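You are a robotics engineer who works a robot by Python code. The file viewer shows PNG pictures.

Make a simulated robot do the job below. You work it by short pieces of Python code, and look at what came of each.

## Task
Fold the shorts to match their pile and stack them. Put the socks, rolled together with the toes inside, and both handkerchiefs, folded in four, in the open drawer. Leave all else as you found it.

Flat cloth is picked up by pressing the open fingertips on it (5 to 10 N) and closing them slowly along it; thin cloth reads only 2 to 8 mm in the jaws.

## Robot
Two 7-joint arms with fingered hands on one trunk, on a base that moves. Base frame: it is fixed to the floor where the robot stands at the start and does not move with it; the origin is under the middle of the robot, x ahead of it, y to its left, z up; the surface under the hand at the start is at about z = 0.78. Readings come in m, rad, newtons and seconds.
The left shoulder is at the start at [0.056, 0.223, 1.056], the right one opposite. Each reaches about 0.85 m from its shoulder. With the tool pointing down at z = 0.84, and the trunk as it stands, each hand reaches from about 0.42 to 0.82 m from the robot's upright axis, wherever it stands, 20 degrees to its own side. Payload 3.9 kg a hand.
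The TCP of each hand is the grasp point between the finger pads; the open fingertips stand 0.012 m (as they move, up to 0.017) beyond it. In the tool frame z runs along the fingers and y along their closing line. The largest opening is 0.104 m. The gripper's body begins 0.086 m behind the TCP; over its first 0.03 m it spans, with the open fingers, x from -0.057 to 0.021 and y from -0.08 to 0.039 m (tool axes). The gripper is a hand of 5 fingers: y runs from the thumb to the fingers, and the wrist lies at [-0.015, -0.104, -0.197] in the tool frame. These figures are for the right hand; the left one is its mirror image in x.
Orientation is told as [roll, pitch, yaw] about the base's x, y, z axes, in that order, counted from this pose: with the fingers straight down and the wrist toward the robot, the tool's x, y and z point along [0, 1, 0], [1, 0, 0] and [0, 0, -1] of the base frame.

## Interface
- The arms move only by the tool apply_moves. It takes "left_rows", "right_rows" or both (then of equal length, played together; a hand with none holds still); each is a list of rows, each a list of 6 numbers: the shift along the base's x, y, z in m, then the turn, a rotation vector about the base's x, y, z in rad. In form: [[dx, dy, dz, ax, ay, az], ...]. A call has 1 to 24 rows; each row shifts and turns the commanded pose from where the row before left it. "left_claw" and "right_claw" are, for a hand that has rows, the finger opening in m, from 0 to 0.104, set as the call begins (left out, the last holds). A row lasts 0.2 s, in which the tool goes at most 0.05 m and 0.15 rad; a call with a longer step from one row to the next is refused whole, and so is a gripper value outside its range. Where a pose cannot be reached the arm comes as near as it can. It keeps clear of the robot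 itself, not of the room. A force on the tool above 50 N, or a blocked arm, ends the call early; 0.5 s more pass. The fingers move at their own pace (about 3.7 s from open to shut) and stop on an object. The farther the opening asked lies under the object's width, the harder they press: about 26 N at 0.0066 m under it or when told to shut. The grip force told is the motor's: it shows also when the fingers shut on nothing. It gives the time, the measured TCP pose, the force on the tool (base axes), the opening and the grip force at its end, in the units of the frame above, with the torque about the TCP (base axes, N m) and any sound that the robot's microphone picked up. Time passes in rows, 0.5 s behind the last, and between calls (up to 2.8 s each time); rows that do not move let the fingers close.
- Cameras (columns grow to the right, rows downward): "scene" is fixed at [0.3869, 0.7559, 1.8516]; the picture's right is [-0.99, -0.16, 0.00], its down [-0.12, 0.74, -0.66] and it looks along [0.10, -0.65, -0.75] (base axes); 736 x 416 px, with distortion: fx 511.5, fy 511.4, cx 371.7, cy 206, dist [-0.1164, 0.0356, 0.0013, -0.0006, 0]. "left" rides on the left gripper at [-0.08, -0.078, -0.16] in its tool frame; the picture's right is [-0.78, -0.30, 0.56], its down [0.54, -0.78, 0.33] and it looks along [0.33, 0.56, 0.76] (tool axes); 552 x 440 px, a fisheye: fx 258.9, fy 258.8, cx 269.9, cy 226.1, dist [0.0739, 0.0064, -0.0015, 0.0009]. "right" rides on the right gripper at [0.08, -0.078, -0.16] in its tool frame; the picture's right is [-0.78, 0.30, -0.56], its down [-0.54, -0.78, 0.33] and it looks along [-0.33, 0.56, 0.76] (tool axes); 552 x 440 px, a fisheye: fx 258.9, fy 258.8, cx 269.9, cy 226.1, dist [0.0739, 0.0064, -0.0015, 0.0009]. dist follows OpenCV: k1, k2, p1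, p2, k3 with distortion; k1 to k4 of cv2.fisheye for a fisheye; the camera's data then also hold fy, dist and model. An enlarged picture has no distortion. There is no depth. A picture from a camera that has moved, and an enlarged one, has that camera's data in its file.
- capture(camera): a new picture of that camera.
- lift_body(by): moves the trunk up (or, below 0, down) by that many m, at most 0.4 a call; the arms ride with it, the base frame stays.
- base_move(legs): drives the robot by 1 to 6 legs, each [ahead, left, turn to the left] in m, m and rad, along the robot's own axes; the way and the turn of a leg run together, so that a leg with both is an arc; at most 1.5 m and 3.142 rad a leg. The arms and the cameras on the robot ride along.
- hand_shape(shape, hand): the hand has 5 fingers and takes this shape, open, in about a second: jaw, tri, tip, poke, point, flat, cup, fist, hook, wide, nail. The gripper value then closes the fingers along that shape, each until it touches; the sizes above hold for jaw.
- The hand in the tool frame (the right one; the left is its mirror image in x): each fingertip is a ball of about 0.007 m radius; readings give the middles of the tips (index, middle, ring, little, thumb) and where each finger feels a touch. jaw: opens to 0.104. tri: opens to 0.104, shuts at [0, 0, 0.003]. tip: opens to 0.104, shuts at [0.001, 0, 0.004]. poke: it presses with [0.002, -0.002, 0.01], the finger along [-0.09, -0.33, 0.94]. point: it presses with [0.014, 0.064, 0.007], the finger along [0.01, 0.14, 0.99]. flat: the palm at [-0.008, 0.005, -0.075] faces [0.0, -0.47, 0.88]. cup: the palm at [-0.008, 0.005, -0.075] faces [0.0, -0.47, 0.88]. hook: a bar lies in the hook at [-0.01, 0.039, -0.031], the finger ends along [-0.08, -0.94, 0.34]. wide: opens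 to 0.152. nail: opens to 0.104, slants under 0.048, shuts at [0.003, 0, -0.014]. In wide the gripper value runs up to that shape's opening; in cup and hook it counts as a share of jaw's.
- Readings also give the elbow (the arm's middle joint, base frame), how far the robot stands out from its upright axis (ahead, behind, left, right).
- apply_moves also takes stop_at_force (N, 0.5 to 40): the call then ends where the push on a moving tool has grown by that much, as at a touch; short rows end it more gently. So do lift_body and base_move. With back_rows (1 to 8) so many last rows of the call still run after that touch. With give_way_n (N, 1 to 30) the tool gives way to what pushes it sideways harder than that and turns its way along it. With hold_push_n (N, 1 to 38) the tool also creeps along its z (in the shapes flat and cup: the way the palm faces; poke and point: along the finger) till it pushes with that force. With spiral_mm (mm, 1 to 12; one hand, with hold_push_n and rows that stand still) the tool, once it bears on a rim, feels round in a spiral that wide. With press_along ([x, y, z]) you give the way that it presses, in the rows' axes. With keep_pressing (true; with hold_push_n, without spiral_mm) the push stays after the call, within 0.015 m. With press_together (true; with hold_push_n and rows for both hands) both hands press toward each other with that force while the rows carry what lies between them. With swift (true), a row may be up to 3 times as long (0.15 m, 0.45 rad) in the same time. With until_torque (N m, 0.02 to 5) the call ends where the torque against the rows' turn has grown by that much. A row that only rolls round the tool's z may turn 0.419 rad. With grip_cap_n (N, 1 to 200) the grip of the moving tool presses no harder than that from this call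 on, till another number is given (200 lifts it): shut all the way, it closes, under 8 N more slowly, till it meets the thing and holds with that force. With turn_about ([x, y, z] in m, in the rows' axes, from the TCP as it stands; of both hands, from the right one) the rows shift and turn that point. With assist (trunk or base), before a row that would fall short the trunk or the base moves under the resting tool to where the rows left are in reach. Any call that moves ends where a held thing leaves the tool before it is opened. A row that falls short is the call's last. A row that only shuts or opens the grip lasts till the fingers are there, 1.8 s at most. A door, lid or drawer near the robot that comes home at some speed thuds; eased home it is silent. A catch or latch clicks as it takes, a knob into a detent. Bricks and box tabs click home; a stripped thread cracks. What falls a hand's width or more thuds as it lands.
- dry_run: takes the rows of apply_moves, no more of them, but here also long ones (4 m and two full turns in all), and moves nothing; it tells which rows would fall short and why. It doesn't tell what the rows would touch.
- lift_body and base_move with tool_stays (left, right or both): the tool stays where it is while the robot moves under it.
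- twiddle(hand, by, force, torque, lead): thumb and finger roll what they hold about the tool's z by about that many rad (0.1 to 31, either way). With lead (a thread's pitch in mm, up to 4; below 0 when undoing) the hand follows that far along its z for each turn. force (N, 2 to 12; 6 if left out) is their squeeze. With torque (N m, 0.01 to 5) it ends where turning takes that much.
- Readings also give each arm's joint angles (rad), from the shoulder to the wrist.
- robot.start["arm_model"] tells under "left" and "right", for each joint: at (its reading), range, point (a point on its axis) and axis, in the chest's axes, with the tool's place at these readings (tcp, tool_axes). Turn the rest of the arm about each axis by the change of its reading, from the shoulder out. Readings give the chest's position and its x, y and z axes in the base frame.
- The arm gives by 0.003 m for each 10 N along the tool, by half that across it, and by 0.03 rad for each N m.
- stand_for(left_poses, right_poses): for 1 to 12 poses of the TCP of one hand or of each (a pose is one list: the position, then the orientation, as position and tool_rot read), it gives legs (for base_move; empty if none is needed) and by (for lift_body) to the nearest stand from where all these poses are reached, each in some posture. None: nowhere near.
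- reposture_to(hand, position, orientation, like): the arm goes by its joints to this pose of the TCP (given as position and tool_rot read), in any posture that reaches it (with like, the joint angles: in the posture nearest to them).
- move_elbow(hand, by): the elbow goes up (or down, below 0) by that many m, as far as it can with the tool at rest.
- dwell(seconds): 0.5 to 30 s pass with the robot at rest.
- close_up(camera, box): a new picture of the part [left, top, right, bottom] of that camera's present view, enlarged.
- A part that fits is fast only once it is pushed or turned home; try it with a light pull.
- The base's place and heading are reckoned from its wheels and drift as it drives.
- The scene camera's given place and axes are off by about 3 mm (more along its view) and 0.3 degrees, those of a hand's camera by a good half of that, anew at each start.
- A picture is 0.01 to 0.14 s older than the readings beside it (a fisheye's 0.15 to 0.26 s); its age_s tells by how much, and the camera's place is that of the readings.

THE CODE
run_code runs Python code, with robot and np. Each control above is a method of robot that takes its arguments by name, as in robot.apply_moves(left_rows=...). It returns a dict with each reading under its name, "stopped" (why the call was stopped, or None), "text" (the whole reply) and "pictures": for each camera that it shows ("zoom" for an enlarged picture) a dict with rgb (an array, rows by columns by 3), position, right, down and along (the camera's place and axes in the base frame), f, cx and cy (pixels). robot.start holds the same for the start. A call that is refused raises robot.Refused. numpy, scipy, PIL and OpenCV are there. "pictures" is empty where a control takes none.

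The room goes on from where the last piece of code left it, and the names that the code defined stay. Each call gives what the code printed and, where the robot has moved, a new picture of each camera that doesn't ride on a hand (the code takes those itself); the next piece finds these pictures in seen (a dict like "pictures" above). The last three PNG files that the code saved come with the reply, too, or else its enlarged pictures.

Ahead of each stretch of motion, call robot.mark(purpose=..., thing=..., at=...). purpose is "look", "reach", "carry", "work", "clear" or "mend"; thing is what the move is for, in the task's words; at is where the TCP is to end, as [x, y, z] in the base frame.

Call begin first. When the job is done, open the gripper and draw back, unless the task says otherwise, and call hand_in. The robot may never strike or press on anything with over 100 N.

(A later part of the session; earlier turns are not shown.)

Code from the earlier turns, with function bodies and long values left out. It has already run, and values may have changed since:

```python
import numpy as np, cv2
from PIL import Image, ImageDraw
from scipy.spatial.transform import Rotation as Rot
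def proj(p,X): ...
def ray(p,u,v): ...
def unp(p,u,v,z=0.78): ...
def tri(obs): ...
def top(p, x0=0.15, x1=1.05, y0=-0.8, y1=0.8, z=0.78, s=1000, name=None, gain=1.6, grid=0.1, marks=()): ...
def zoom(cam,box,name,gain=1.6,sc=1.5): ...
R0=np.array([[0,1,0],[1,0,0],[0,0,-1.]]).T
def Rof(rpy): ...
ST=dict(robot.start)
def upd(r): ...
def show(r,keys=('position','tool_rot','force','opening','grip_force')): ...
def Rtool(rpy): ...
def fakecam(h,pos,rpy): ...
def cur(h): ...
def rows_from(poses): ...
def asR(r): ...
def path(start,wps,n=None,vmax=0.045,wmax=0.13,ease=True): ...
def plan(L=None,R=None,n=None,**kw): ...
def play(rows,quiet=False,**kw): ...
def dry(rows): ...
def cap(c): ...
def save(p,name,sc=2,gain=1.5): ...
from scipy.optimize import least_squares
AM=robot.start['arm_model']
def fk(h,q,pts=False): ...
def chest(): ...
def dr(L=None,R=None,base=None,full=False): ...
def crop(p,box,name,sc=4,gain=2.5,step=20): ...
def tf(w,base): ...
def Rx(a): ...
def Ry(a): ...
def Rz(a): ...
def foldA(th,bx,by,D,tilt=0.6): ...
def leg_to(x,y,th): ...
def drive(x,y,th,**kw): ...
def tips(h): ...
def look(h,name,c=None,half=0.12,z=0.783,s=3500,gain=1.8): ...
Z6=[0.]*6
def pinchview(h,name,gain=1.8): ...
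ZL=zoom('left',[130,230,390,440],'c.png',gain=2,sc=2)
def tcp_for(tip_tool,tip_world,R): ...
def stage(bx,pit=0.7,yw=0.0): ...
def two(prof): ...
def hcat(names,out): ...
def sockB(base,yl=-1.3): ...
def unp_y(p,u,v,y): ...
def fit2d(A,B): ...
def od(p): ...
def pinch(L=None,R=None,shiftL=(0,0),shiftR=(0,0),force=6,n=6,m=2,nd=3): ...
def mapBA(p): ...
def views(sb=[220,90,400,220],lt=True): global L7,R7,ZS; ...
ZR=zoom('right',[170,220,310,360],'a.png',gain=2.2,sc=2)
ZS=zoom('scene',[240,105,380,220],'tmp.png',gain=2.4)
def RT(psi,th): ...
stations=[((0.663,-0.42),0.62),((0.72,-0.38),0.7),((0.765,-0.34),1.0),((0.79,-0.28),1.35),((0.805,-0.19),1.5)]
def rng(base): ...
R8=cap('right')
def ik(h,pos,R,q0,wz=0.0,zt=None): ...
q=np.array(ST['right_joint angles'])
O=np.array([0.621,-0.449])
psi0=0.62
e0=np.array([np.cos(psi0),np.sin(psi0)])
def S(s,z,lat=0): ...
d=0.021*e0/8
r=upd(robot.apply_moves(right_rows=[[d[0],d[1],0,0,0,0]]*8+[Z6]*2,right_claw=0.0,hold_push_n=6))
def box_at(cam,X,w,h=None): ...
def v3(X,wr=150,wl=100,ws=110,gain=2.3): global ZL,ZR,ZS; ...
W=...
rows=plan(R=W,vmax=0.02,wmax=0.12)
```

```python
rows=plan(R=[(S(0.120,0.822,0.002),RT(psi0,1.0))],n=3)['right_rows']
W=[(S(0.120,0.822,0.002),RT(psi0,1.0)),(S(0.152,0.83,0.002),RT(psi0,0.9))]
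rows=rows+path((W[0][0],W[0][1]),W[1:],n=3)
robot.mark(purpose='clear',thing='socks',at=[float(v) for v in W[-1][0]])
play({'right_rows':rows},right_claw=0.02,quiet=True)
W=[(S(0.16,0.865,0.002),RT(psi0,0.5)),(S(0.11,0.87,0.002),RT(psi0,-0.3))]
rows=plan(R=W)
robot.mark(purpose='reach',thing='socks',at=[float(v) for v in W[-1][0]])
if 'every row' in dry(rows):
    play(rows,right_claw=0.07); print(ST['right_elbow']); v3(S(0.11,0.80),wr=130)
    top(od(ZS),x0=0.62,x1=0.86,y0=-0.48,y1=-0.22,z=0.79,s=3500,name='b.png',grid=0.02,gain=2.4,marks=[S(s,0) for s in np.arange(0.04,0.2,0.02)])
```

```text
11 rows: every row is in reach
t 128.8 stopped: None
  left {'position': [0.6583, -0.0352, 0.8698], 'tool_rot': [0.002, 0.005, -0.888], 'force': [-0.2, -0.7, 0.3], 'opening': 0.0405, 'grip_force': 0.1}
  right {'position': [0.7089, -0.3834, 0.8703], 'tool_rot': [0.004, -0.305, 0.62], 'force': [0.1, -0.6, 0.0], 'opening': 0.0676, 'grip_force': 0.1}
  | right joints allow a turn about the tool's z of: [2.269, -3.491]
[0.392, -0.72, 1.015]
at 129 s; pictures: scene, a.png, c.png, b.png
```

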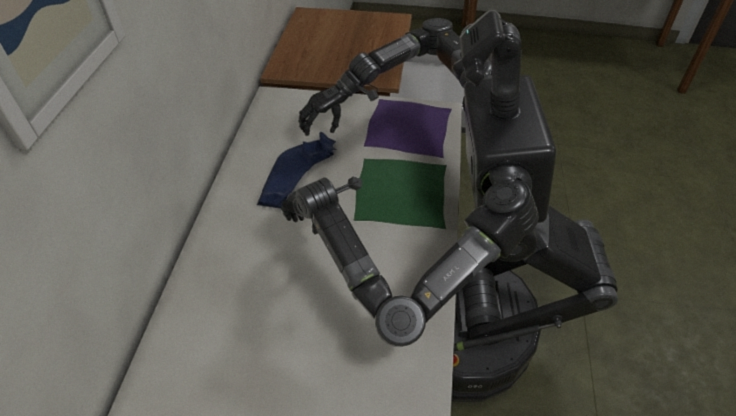

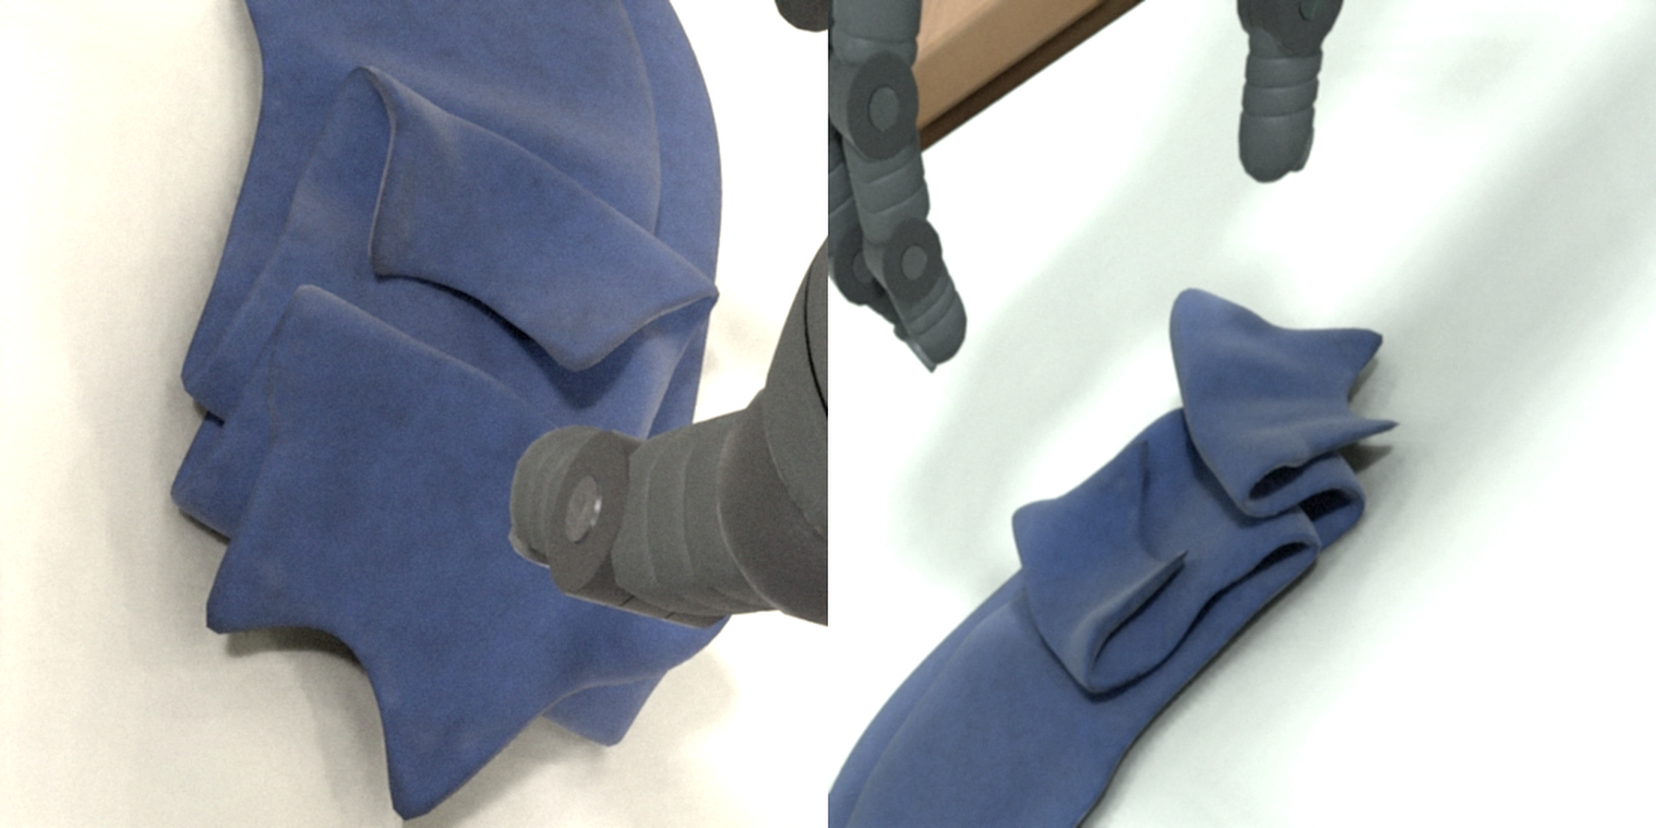

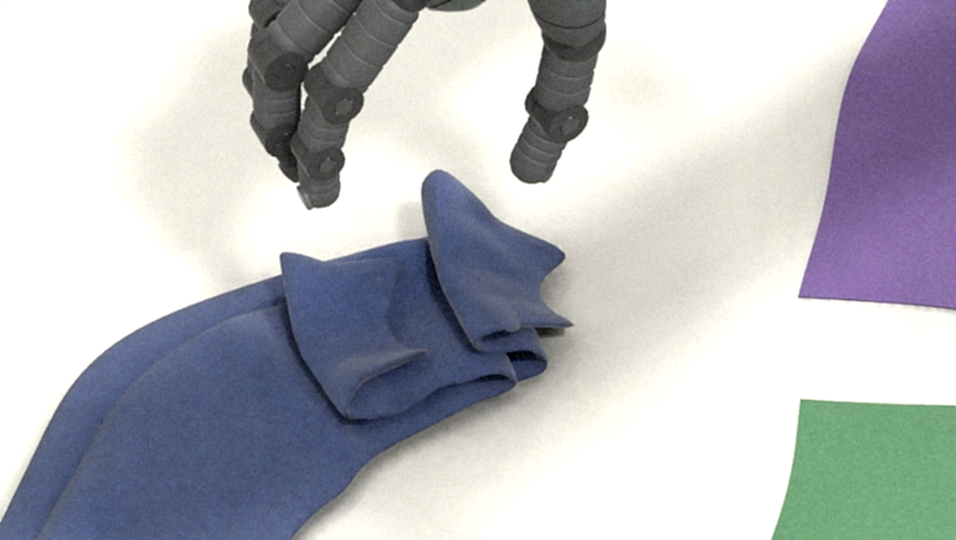

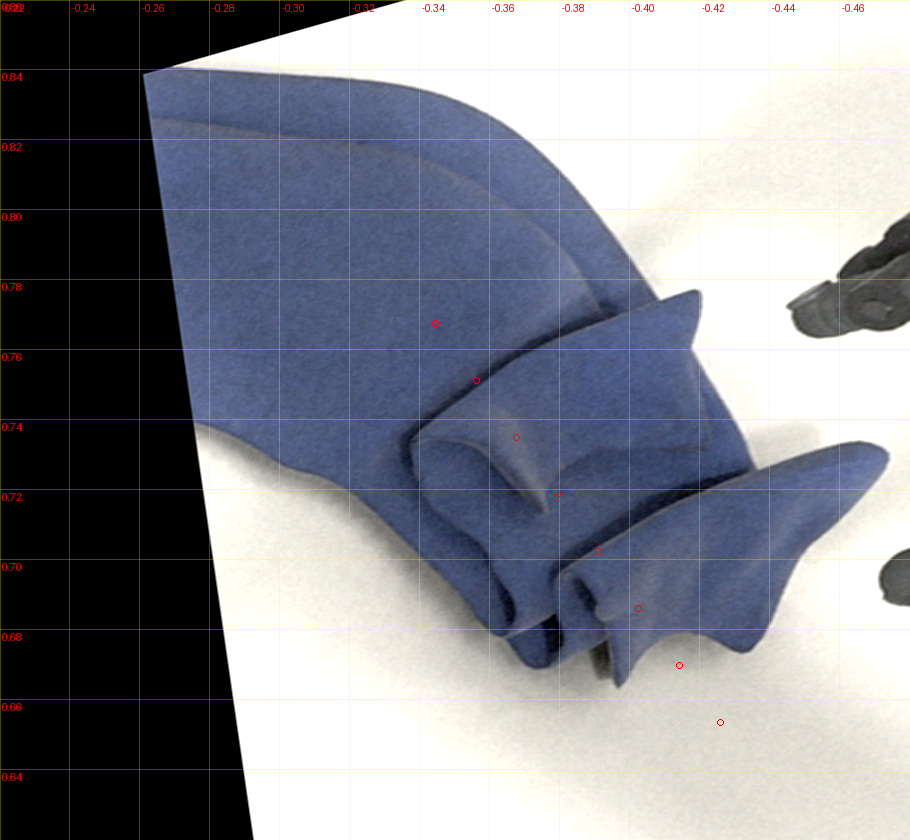

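```python
from scipy.interpolate import CubicSpline
cl=np.array([(0.621,-0.449),(0.662,-0.42),(0.702,-0.391),(0.735,-0.366),(0.765,-0.335),(0.785,-0.295),(0.795,-0.25),(0.803,-0.2),(0.808,-0.14),(0.812,-0.08)])
sl_=np.r_[0,np.cumsum(np.linalg.norm(np.diff(cl,axis=0),axis=1))]; CS=CubicSpline(sl_,cl)
def psi(s): d=CS(s,1); return float(np.arctan2(d[1],d[0]))
print([(round(s,2),CS(s).round(3).tolist(),round(psi(s),2)) for s in np.arange(0.06,0.42,0.04)])
def C(s,z,lat=0.002):
    p=psi(s); return np.r_[CS(s)+lat*np.array([-np.sin(p),np.cos(p)]),z]
def thumb_pose(X,ps,th,o):
    R=RT(ps,th); return (tcp_for([0,-(o/2+0.0075),0.0035],X,R),R)
def fing_pose(X,ps,th,o):
    R=RT(ps,th); return (tcp_for([0,(o/2+0.0075),0.004],X,R),R)
def sz(X):
    ss=np.linspace(0,0.44,441); i=np.argmin(np.linalg.norm(CS(ss)-X[:2],axis=1)); p=psi(ss[i]); d=X[:2]-CS(ss[i])
    return (round(float(ss[i]),3),round(float(-d[0]*np.sin(p)+d[1]*np.cos(p)),3),round(float(X[2]),3))
o=0.055
W=[thumb_pose(C(0.05,0.825),0.62,-0.45,o),thumb_pose(C(0.052,0.790),0.62,-0.5,o)]
robot.mark(purpose='reach',thing='socks',at=[float(v) for v in W[-1][0]])
rows=plan(R=W,vmax=0.02)
if 'every row' in dry(rows):
    play(rows,right_claw=o); print(ST['right_elbow'],[sz(t) for t in tips('right')]); v3(S(0.10,0.80),wr=130)
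```

```text
[(np.float64(0.06), [0.67, -0.414], 0.63), (np.float64(0.1), [0.702, -0.391], 0.63), (np.float64(0.14), [0.734, -0.367], 0.69), (np.float64(0.18), [0.762, -0.338], 0.91), (np.float64(0.22), [0.782, -0.303], 1.2), (np.float64(0.26), [0.792, -0.265], 1.38), (np.float64(0.3), [0.799, -0.225], 1.41), (np.float64(0.34), [0.805, -0.186], 1.47), (np.float64(0.38), [0.808, -0.146], 1.51)]
5 rows: every row is in reach
t 130.1 stopped: None
  left {'position': [0.6582, -0.0353, 0.8698], 'tool_rot': [0.002, 0.005, -0.888], 'force': [-0.1, -0.8, 0.4], 'opening': 0.0405, 'grip_force': 0.0}
  right {'position': [0.686, -0.4005, 0.8092], 'tool_rot': [0.002, -0.499, 0.618], 'force': [-0.1, -1.2, 0.5], 'opening': 0.0544, 'grip_force': 0.2}
  | right joints allow a turn about the tool's z of: [2.269, 0.0]
[0.345, -0.736, 1.014] [(0.113, 0.008, 0.822), (0.113, -0.01, 0.823), (0.113, -0.027, 0.825), (0.107, -0.041, 0.837), (0.052, 0.002, 0.79)]
at 130 s; pictures: scene, a.png, c.png
```

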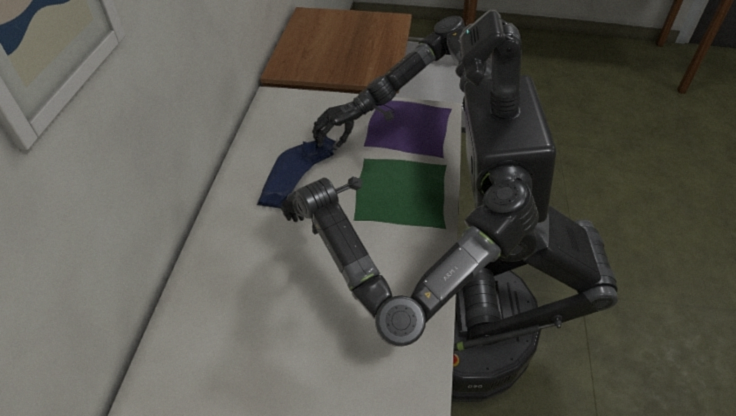

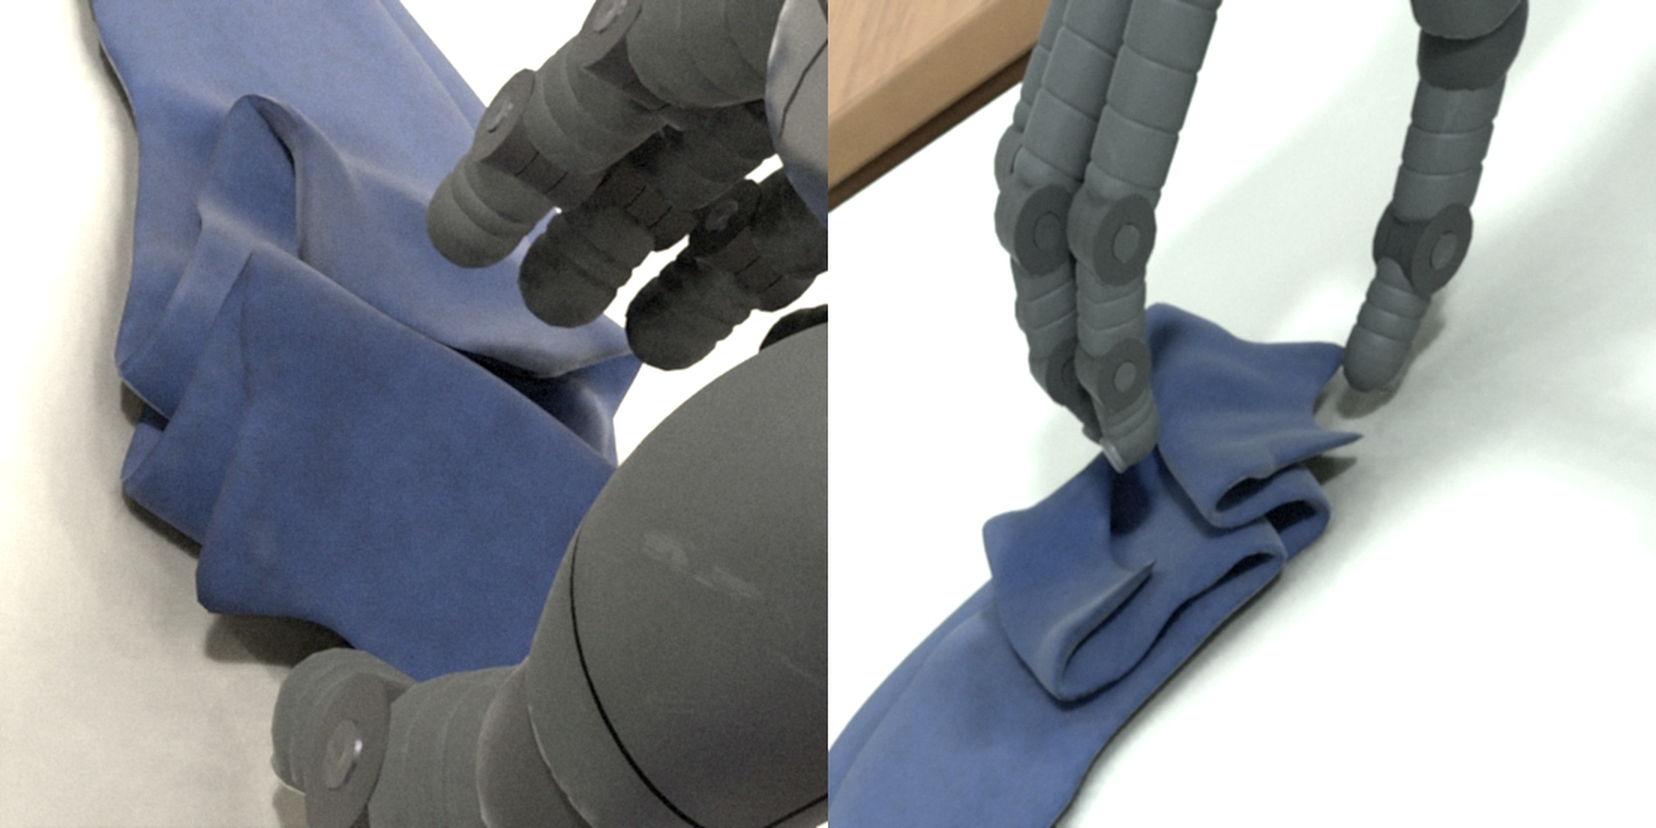

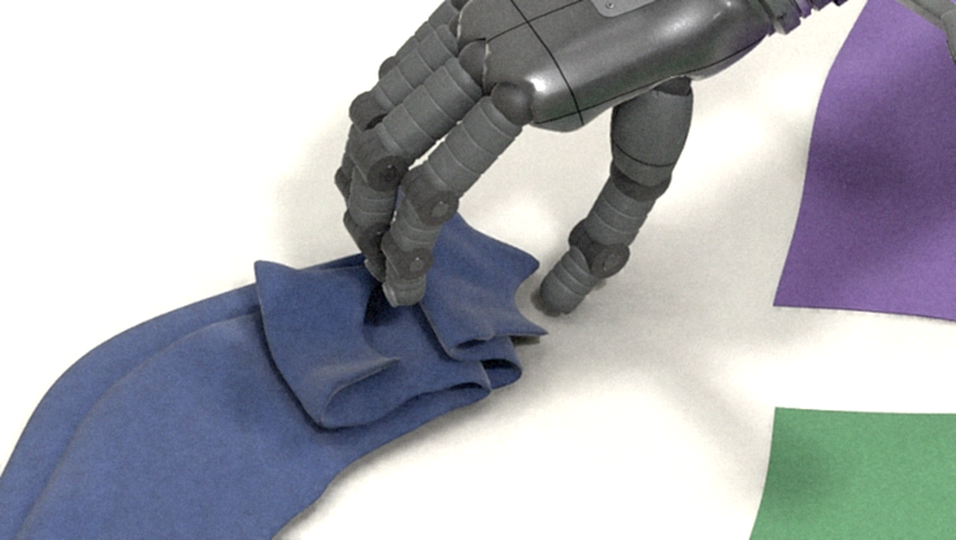

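```python
def close_path(s0,s1,z0,z1,th0,th1,o0,o1,ps,lat=0.002,extra=1,P0=None):
    n=int(np.ceil((o0-o1)/0.0056)); poses=[cur('right')]
    e=np.array([np.cos(ps),np.sin(ps),0]); X0=C(s0,z0,lat) if P0 is None else np.array(P0)
    for k in range(1,n+1):
        f=k/n; X=X0+e*(s1-s0)*f+[0,0,(z1-z0)*f]
        poses.append(thumb_pose(X,ps,th0+(th1-th0)*min(1,1.5*f),o0+(o1-o0)*f))
    return {'right_rows':rows_from(poses)+[Z6]*extra}
robot.mark(purpose='work',thing='socks',at=[float(v) for v in C(0.103,0.795)])
rows=close_path(0.052,0.094,0.7885,0.7890,-0.5,-0.3,0.055,0.0,0.62)
play(rows,right_claw=0.0); print(ST['right_elbow'],[sz(t) for t in tips('right')]); v3(S(0.11,0.80),wr=130)
```

```text
t 132.8 stopped: None
  left {'position': [0.6582, -0.0349, 0.8696], 'tool_rot': [0.0, 0.005, -0.888], 'force': [-0.1, -0.8, 0.3], 'opening': 0.0405, 'grip_force': 0.2}
  right {'position': [0.7016, -0.3896, 0.7968], 'tool_rot': [-0.004, -0.297, 0.621], 'force': [0.0, -1.7, 5.0], 'opening': 0.0, 'grip_force': 26.3}
  | right joints allow a turn about the tool's z of: [2.443, 0.0]
[0.385, -0.72, 1.001] [(0.103, 0.007, 0.793), (0.105, -0.009, 0.793), (0.099, -0.027, 0.796), (0.098, -0.041, 0.809), (0.09, 0.001, 0.79)]
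at 134 s; pictures: scene, a.png, c.png
```

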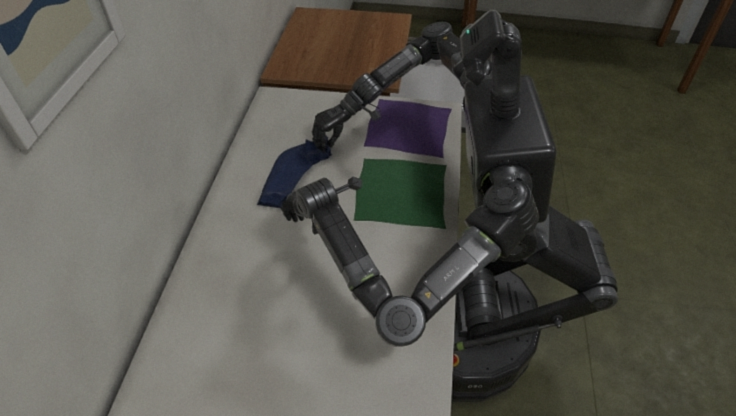

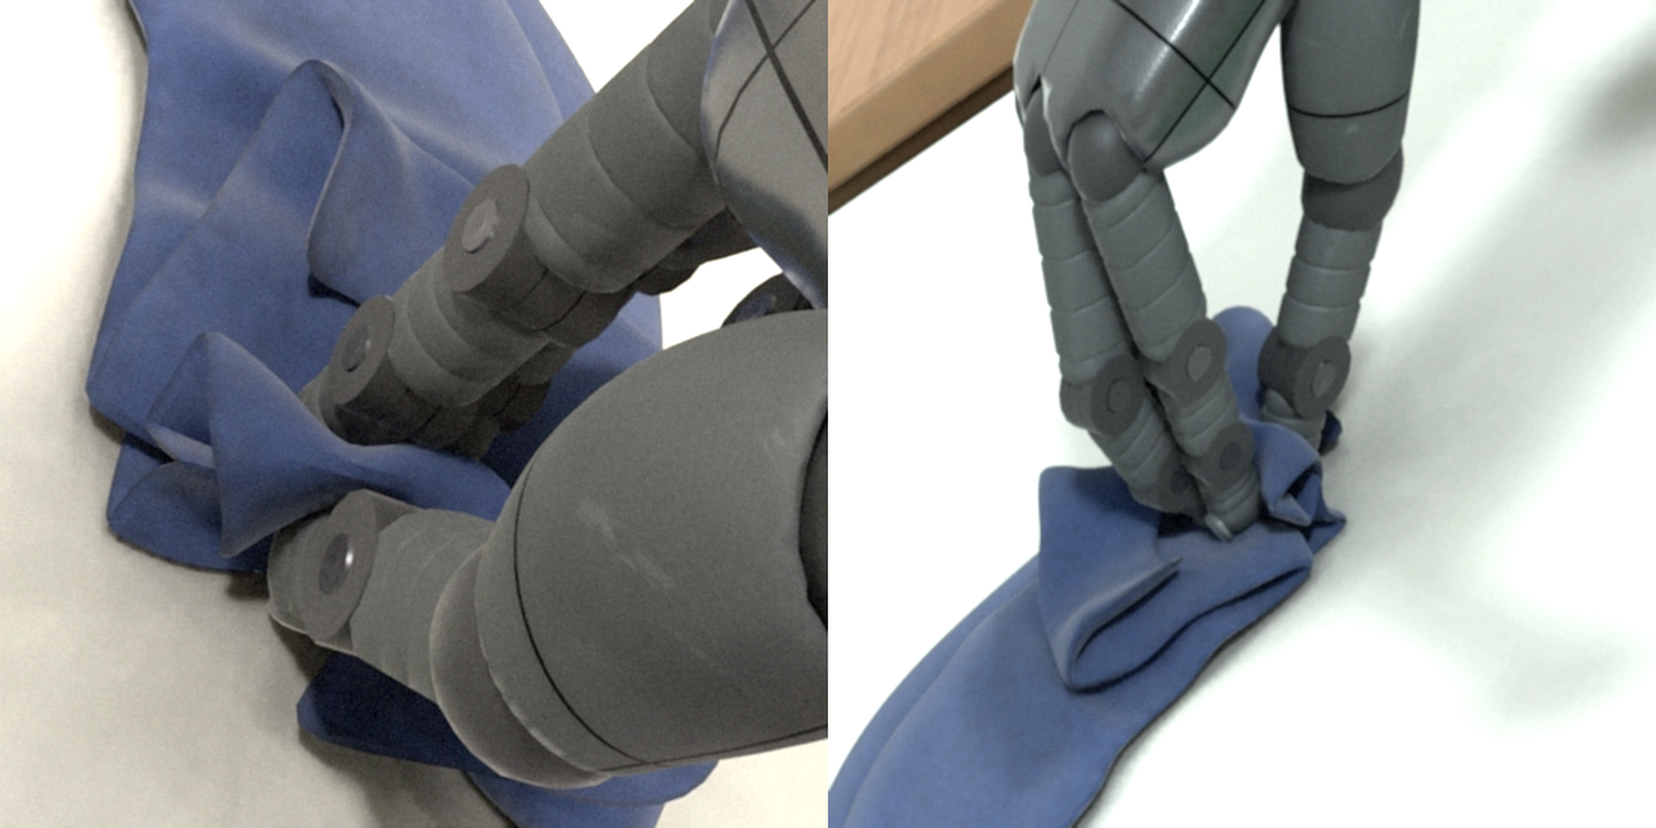

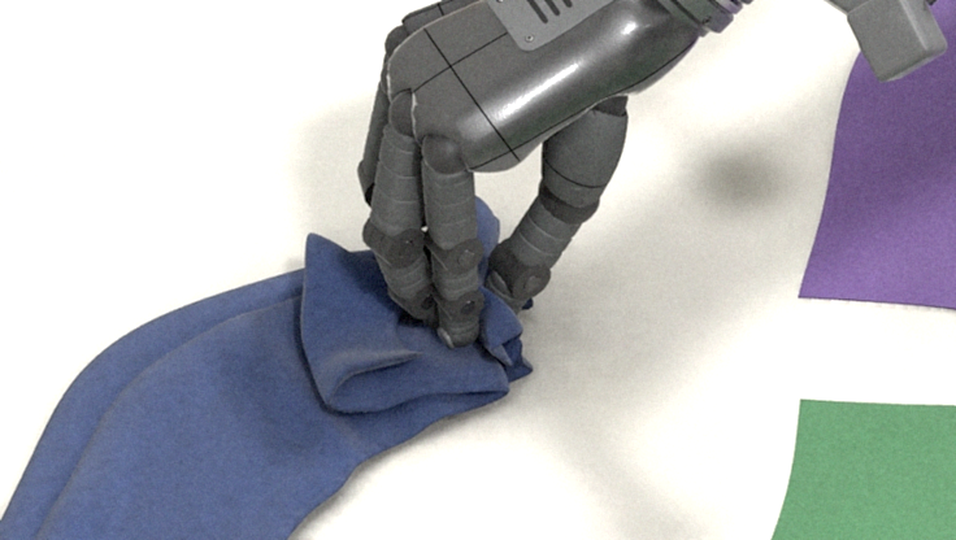

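```python
W=[(C(0.104,0.813),RT(0.62,-0.15)),(C(0.122,0.831),RT(0.66,0.2)),(C(0.148,0.834),RT(0.76,0.55)),(C(0.168,0.826),RT(0.86,0.8))]
rows=plan(R=W,vmax=0.02,wmax=0.12)
robot.mark(purpose='work',thing='socks',at=[float(v) for v in W[-1][0]])
if 'every row' in dry(rows):
    play(rows); print(ST['right_elbow'],[sz(t) for t in tips('right')]); v3(C(0.15,0.805),wr=150)
```

```text
11 rows: every row is in reach
t 137.0 stopped: None
  left {'position': [0.6582, -0.0342, 0.8697], 'tool_rot': [0.0, 0.004, -0.888], 'force': [0.0, -0.8, 0.2], 'opening': 0.0405, 'grip_force': 0.0}
  right {'position': [0.7531, -0.3464, 0.8233], 'tool_rot': [0.007, 0.794, 0.864], 'force': [-0.1, 1.7, 0.6], 'opening': 0.0, 'grip_force': 26.1}
  | right joints allow a turn about the tool's z of: [2.094, -0.698]
[0.575, -0.501, 1.029] [(0.166, 0.009, 0.819), (0.167, -0.005, 0.817), (0.168, -0.026, 0.823), (0.177, -0.04, 0.83), (0.157, 0.002, 0.829)]
at 137 s; pictures: scene, a.png, c.png
```

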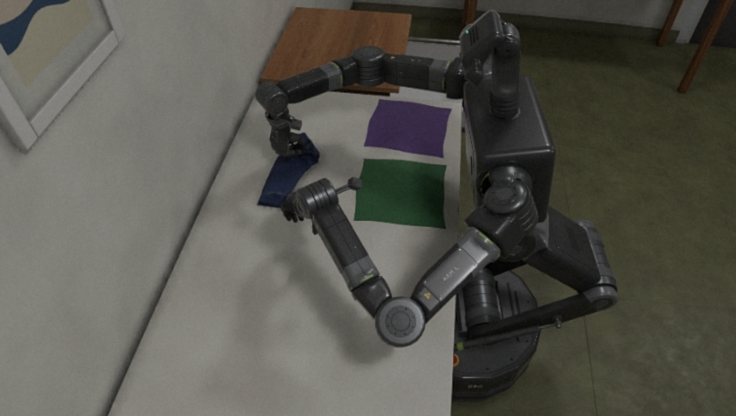

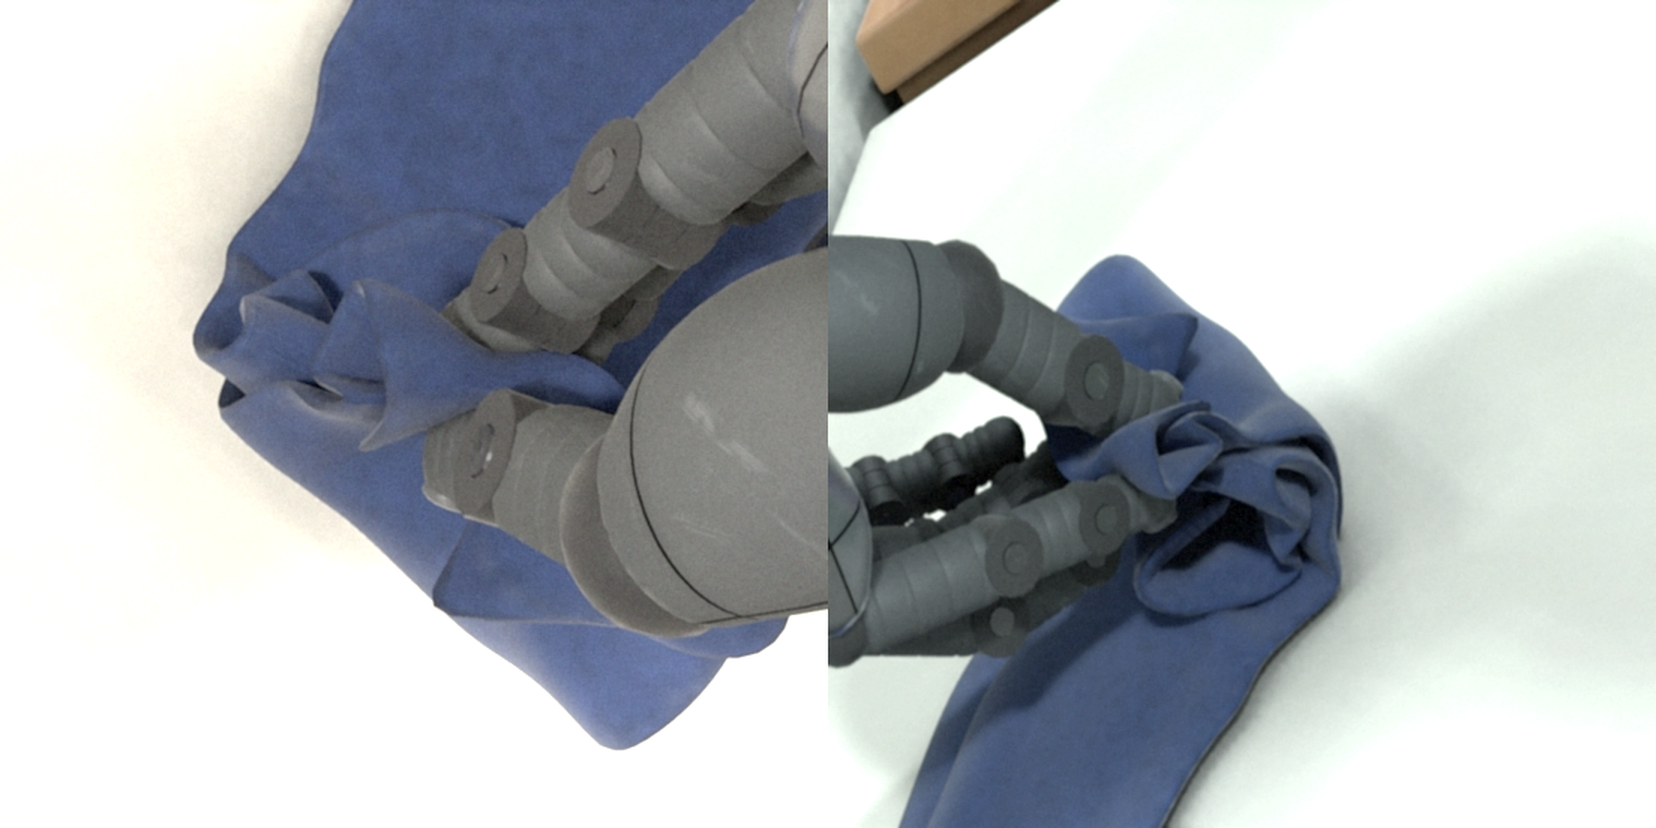

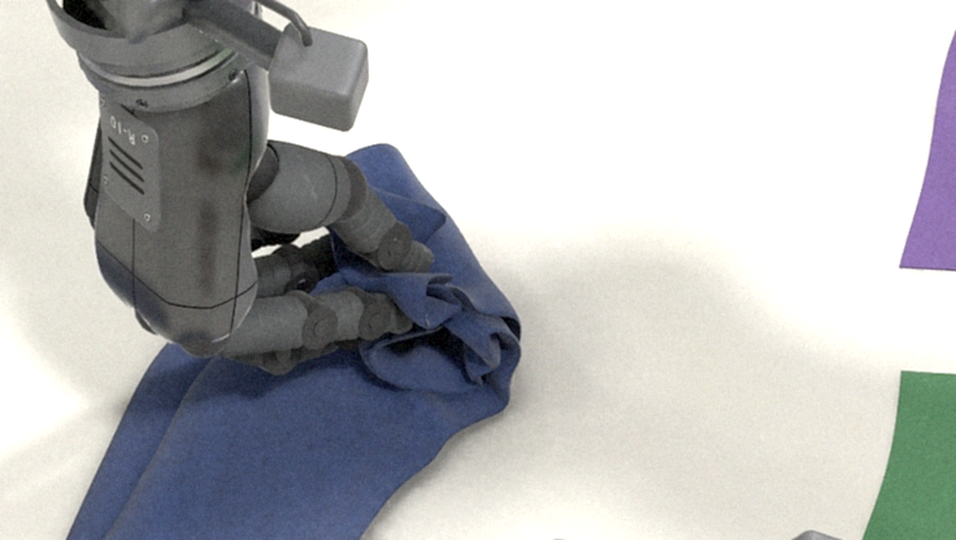

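```python
ps=0.88
p0=cur('right'); X0=tips('right')[4]
poses=[p0]; n=7
for k in range(1,n+1):
    f=k/n; X=X0+(C(0.166,0.824)-X0)*f
    poses.append(thumb_pose(X,ps,0.8-0.55*f,0.04*f))
X1=C(0.166,0.824); X2=C(0.188,0.808)
for k in range(1,4):
    f=k/3; poses.append(thumb_pose(X1+(X2-X1)*f,ps,0.25-0.25*f,0.04))
rows={'right_rows':rows_from(poses)}
robot.mark(purpose='work',thing='socks',at=[float(v) for v in poses[-1][0]])
if 'every row' in dry(rows):
    play(rows,right_claw=0.04); print(ST['right_elbow'],[sz(t) for t in tips('right')]); v3(C(0.165,0.805),wr=170)
```

```text
10 rows: every row is in reach
t 139.5 stopped: None
  left {'position': [0.6583, -0.0346, 0.8697], 'tool_rot': [0.002, 0.005, -0.888], 'force': [0.0, -0.7, 0.3], 'opening': 0.0405, 'grip_force': 0.1}
  right {'position': [0.7828, -0.3096, 0.8119], 'tool_rot': [-0.002, 0.002, 0.881], 'force': [0.1, -0.1, -0.1], 'opening': 0.0407, 'grip_force': 0.1}
  | right joints allow a turn about the tool's z of: [3.316, -1.745]
[0.513, -0.614, 0.984] [(0.241, -0.007, 0.808), (0.234, -0.022, 0.808), (0.23, -0.038, 0.812), (0.227, -0.052, 0.824), (0.187, 0.003, 0.809)]
at 140 s; pictures: scene, a.png, c.png
```

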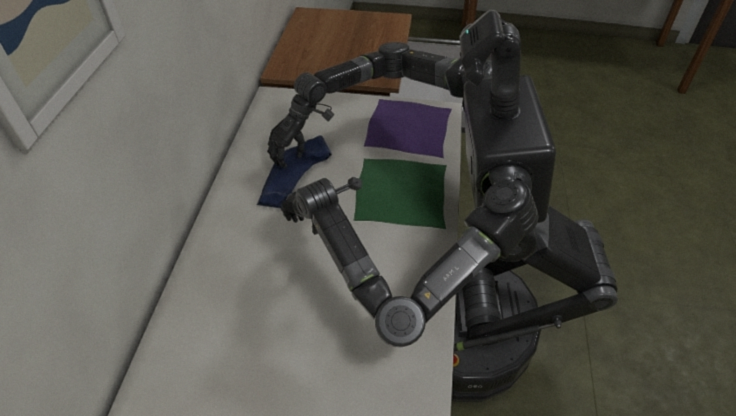

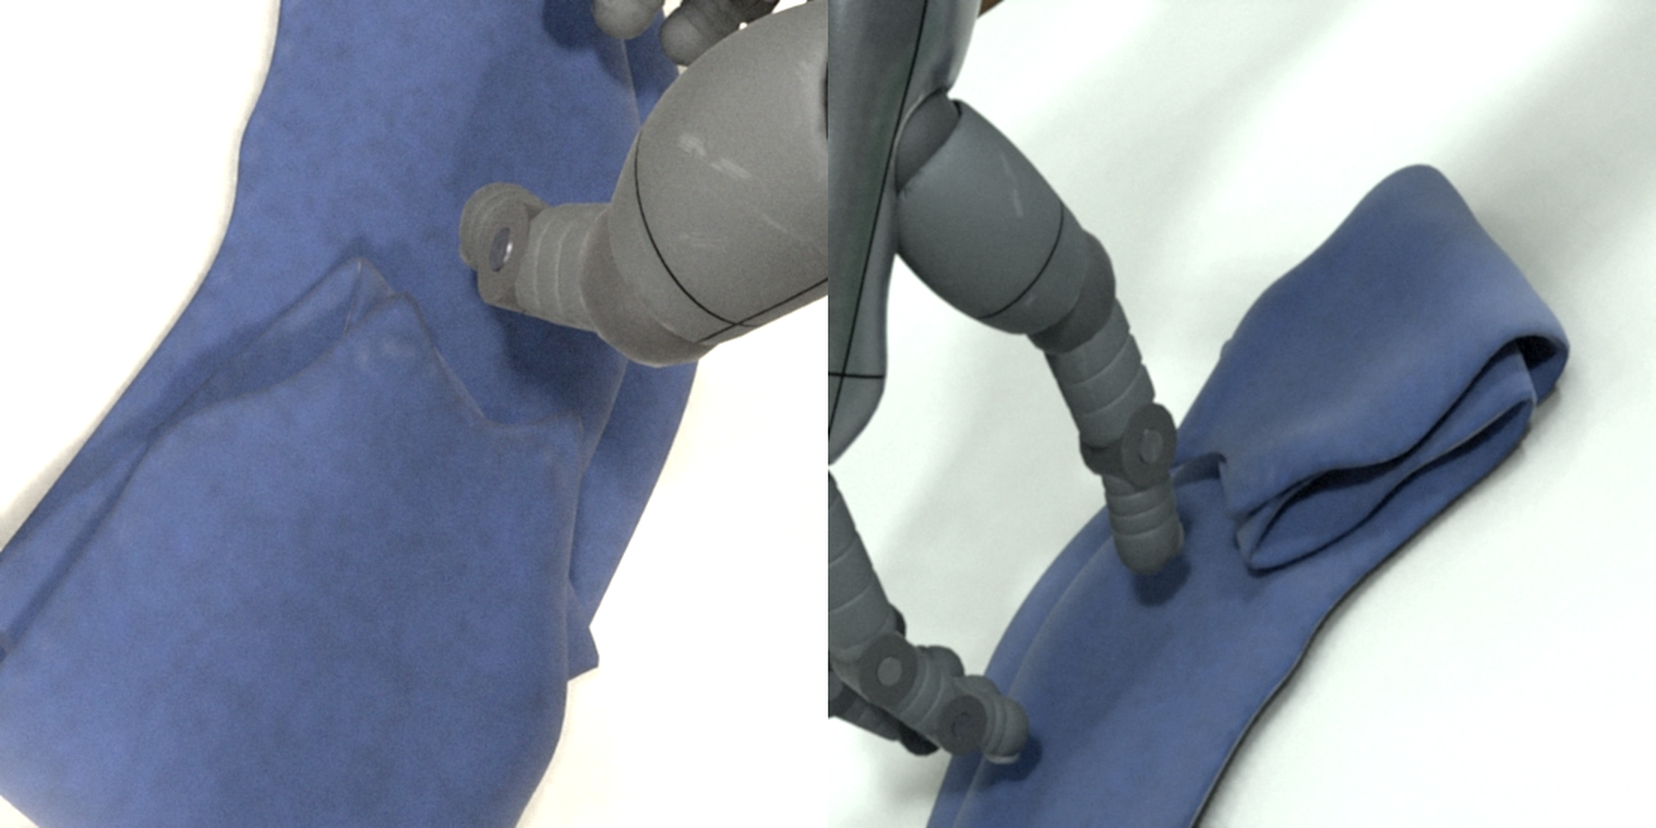

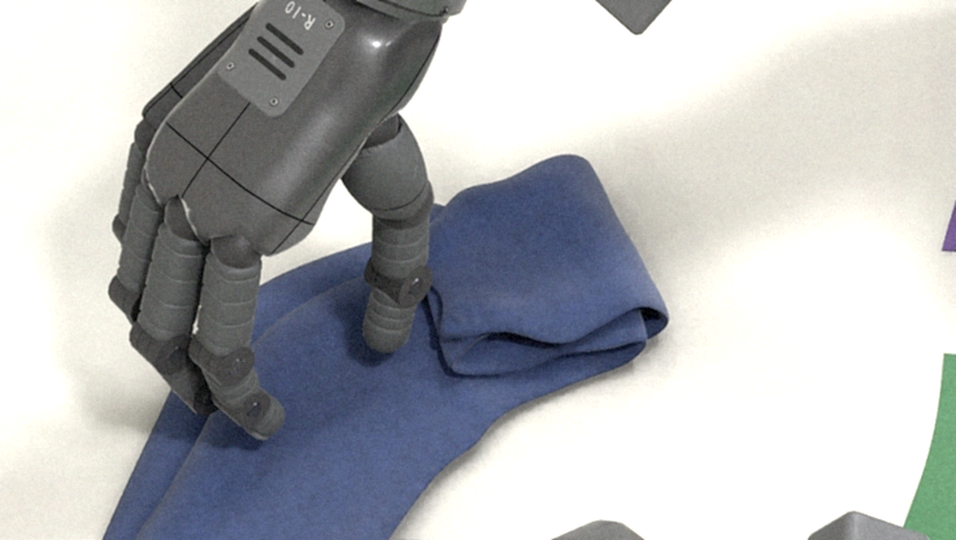

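```python
def stop(p,name,z=0.795,box=(0.62,0.88,-0.48,-0.18),s=3300,gain=2.6):
    top(p,x0=box[0],x1=box[1],y0=box[2],y1=box[3],z=z,s=s,name=name,grid=0.02,gain=gain,marks=[C(s_,0,0) for s_ in np.arange(0.04,0.40,0.02)])
stop(od(ZS),'b.png')
def tri3(r=None,l=None,c=None):
    obs=[]
    if r: obs.append((ZR,r[0]/1.5-.17,r[1]/1.5-.17))
    if l: obs.append((ZL,(l[0]-828)/1.5-.17,l[1]/1.5-.17))
    if c: obs.append((od(ZS),c[0]/1.3-.12,c[1]/1.3-.12))
    X,e=tri(obs); return sz(X),X.round(3),e
print('A toe tip inner',tri3(r=(400,294),l=(1238,527),c=(441,340)))
print('B front fold inner',tri3(r=(361,259),l=(1254,570),c=(455,373)))
print('A loop inner',tri3(l=(1568,352),c=(667,320)))
print('A loop top inner',tri3(l=(1525,335),c=(644,306)))
print('B loop inner',tri3(l=(1534,405),c=(646,342)))
```

```text
A toe tip inner ((0.17, 0.011, 0.8), array([ 0.747, -0.339,  0.8  ]), [array([2.6, 1.8]), array([-2.5, -4.9]), array([1.7, 5.4])])
B front fold inner ((0.173, 0.02, 0.793), array([ 0.743, -0.331,  0.793]), [array([-2. ,  1.1]), array([ 0.1, -5.6]), array([-2.4,  3.5])])
A loop inner ((0.085, 0.018, 0.778), array([ 0.68 , -0.385,  0.778]), [array([ 2.5, -3.1]), array([-2. ,  1.2])])
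A loop top inner ((0.093, 0.018, 0.789), array([ 0.686, -0.38 ,  0.789]), [array([ 1.5, -2. ]), array([-1.3,  0.8])])
B loop inner ((0.097, 0.025, 0.778), array([ 0.685, -0.372,  0.778]), [array([ 3.1, -4.7]), array([-2.7,  2.1])])
at 140 s; pictures: b.png
```

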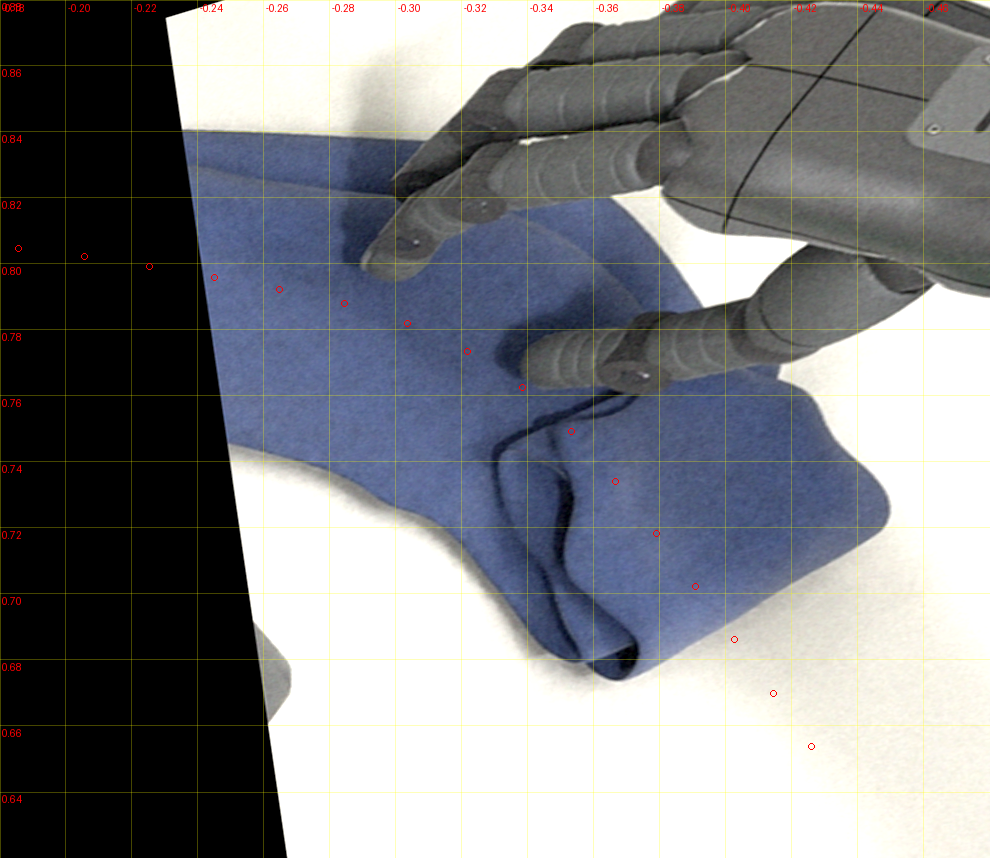

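```python
o=0.085; ps=0.66
Xa=C(0.19,0.797,0.008); e=np.array([np.cos(ps),np.sin(ps),0])
W=[fing_pose(C(0.225,0.828,0.0),0.8,0.1,0.055),fing_pose(Xa+[0,0,0.015],0.7,0.12,o),fing_pose(Xa,ps,0.1,o)]
robot.mark(purpose='mend',thing='socks',at=[float(v) for v in W[-1][0]])
rows=plan(R=W,vmax=0.014,wmax=0.08)
if 'every row' in dry(rows):
    play(rows,right_claw=o,quiet=True); print([sz(t) for t in tips('right')])
    W=[fing_pose(Xa-0.062*e,ps,0.05,o)]
    play(plan(R=W,vmax=0.012)); print(ST['right_elbow'],[sz(t) for t in tips('right')]); v3(C(0.11,0.80),wr=170)
```

```text
9 rows: every row is in reach
[(0.191, 0.014, 0.797), (0.186, -0.003, 0.797), (0.183, -0.017, 0.801), (0.179, -0.033, 0.816), (0.087, 0.015, 0.809)]
t 143.5 stopped: None
  left {'position': [0.6583, -0.035, 0.8697], 'tool_rot': [0.002, 0.005, -0.888], 'force': [0.1, -0.6, 0.5], 'opening': 0.0405, 'grip_force': 0.0}
  right {'position': [0.6737, -0.3939, 0.8039], 'tool_rot': [-0.002, 0.054, 0.656], 'force': [0.0, 0.2, 0.2], 'opening': 0.0842, 'grip_force': 0.1}
  | right joints allow a turn about the tool's z of: [2.443, -3.316]
[0.422, -0.703, 1.006] [(0.124, 0.021, 0.797), (0.124, 0.004, 0.798), (0.126, -0.011, 0.801), (0.124, -0.027, 0.816), (0.025, 0.014, 0.804)]
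at 144 s; pictures: scene, a.png, c.png
```

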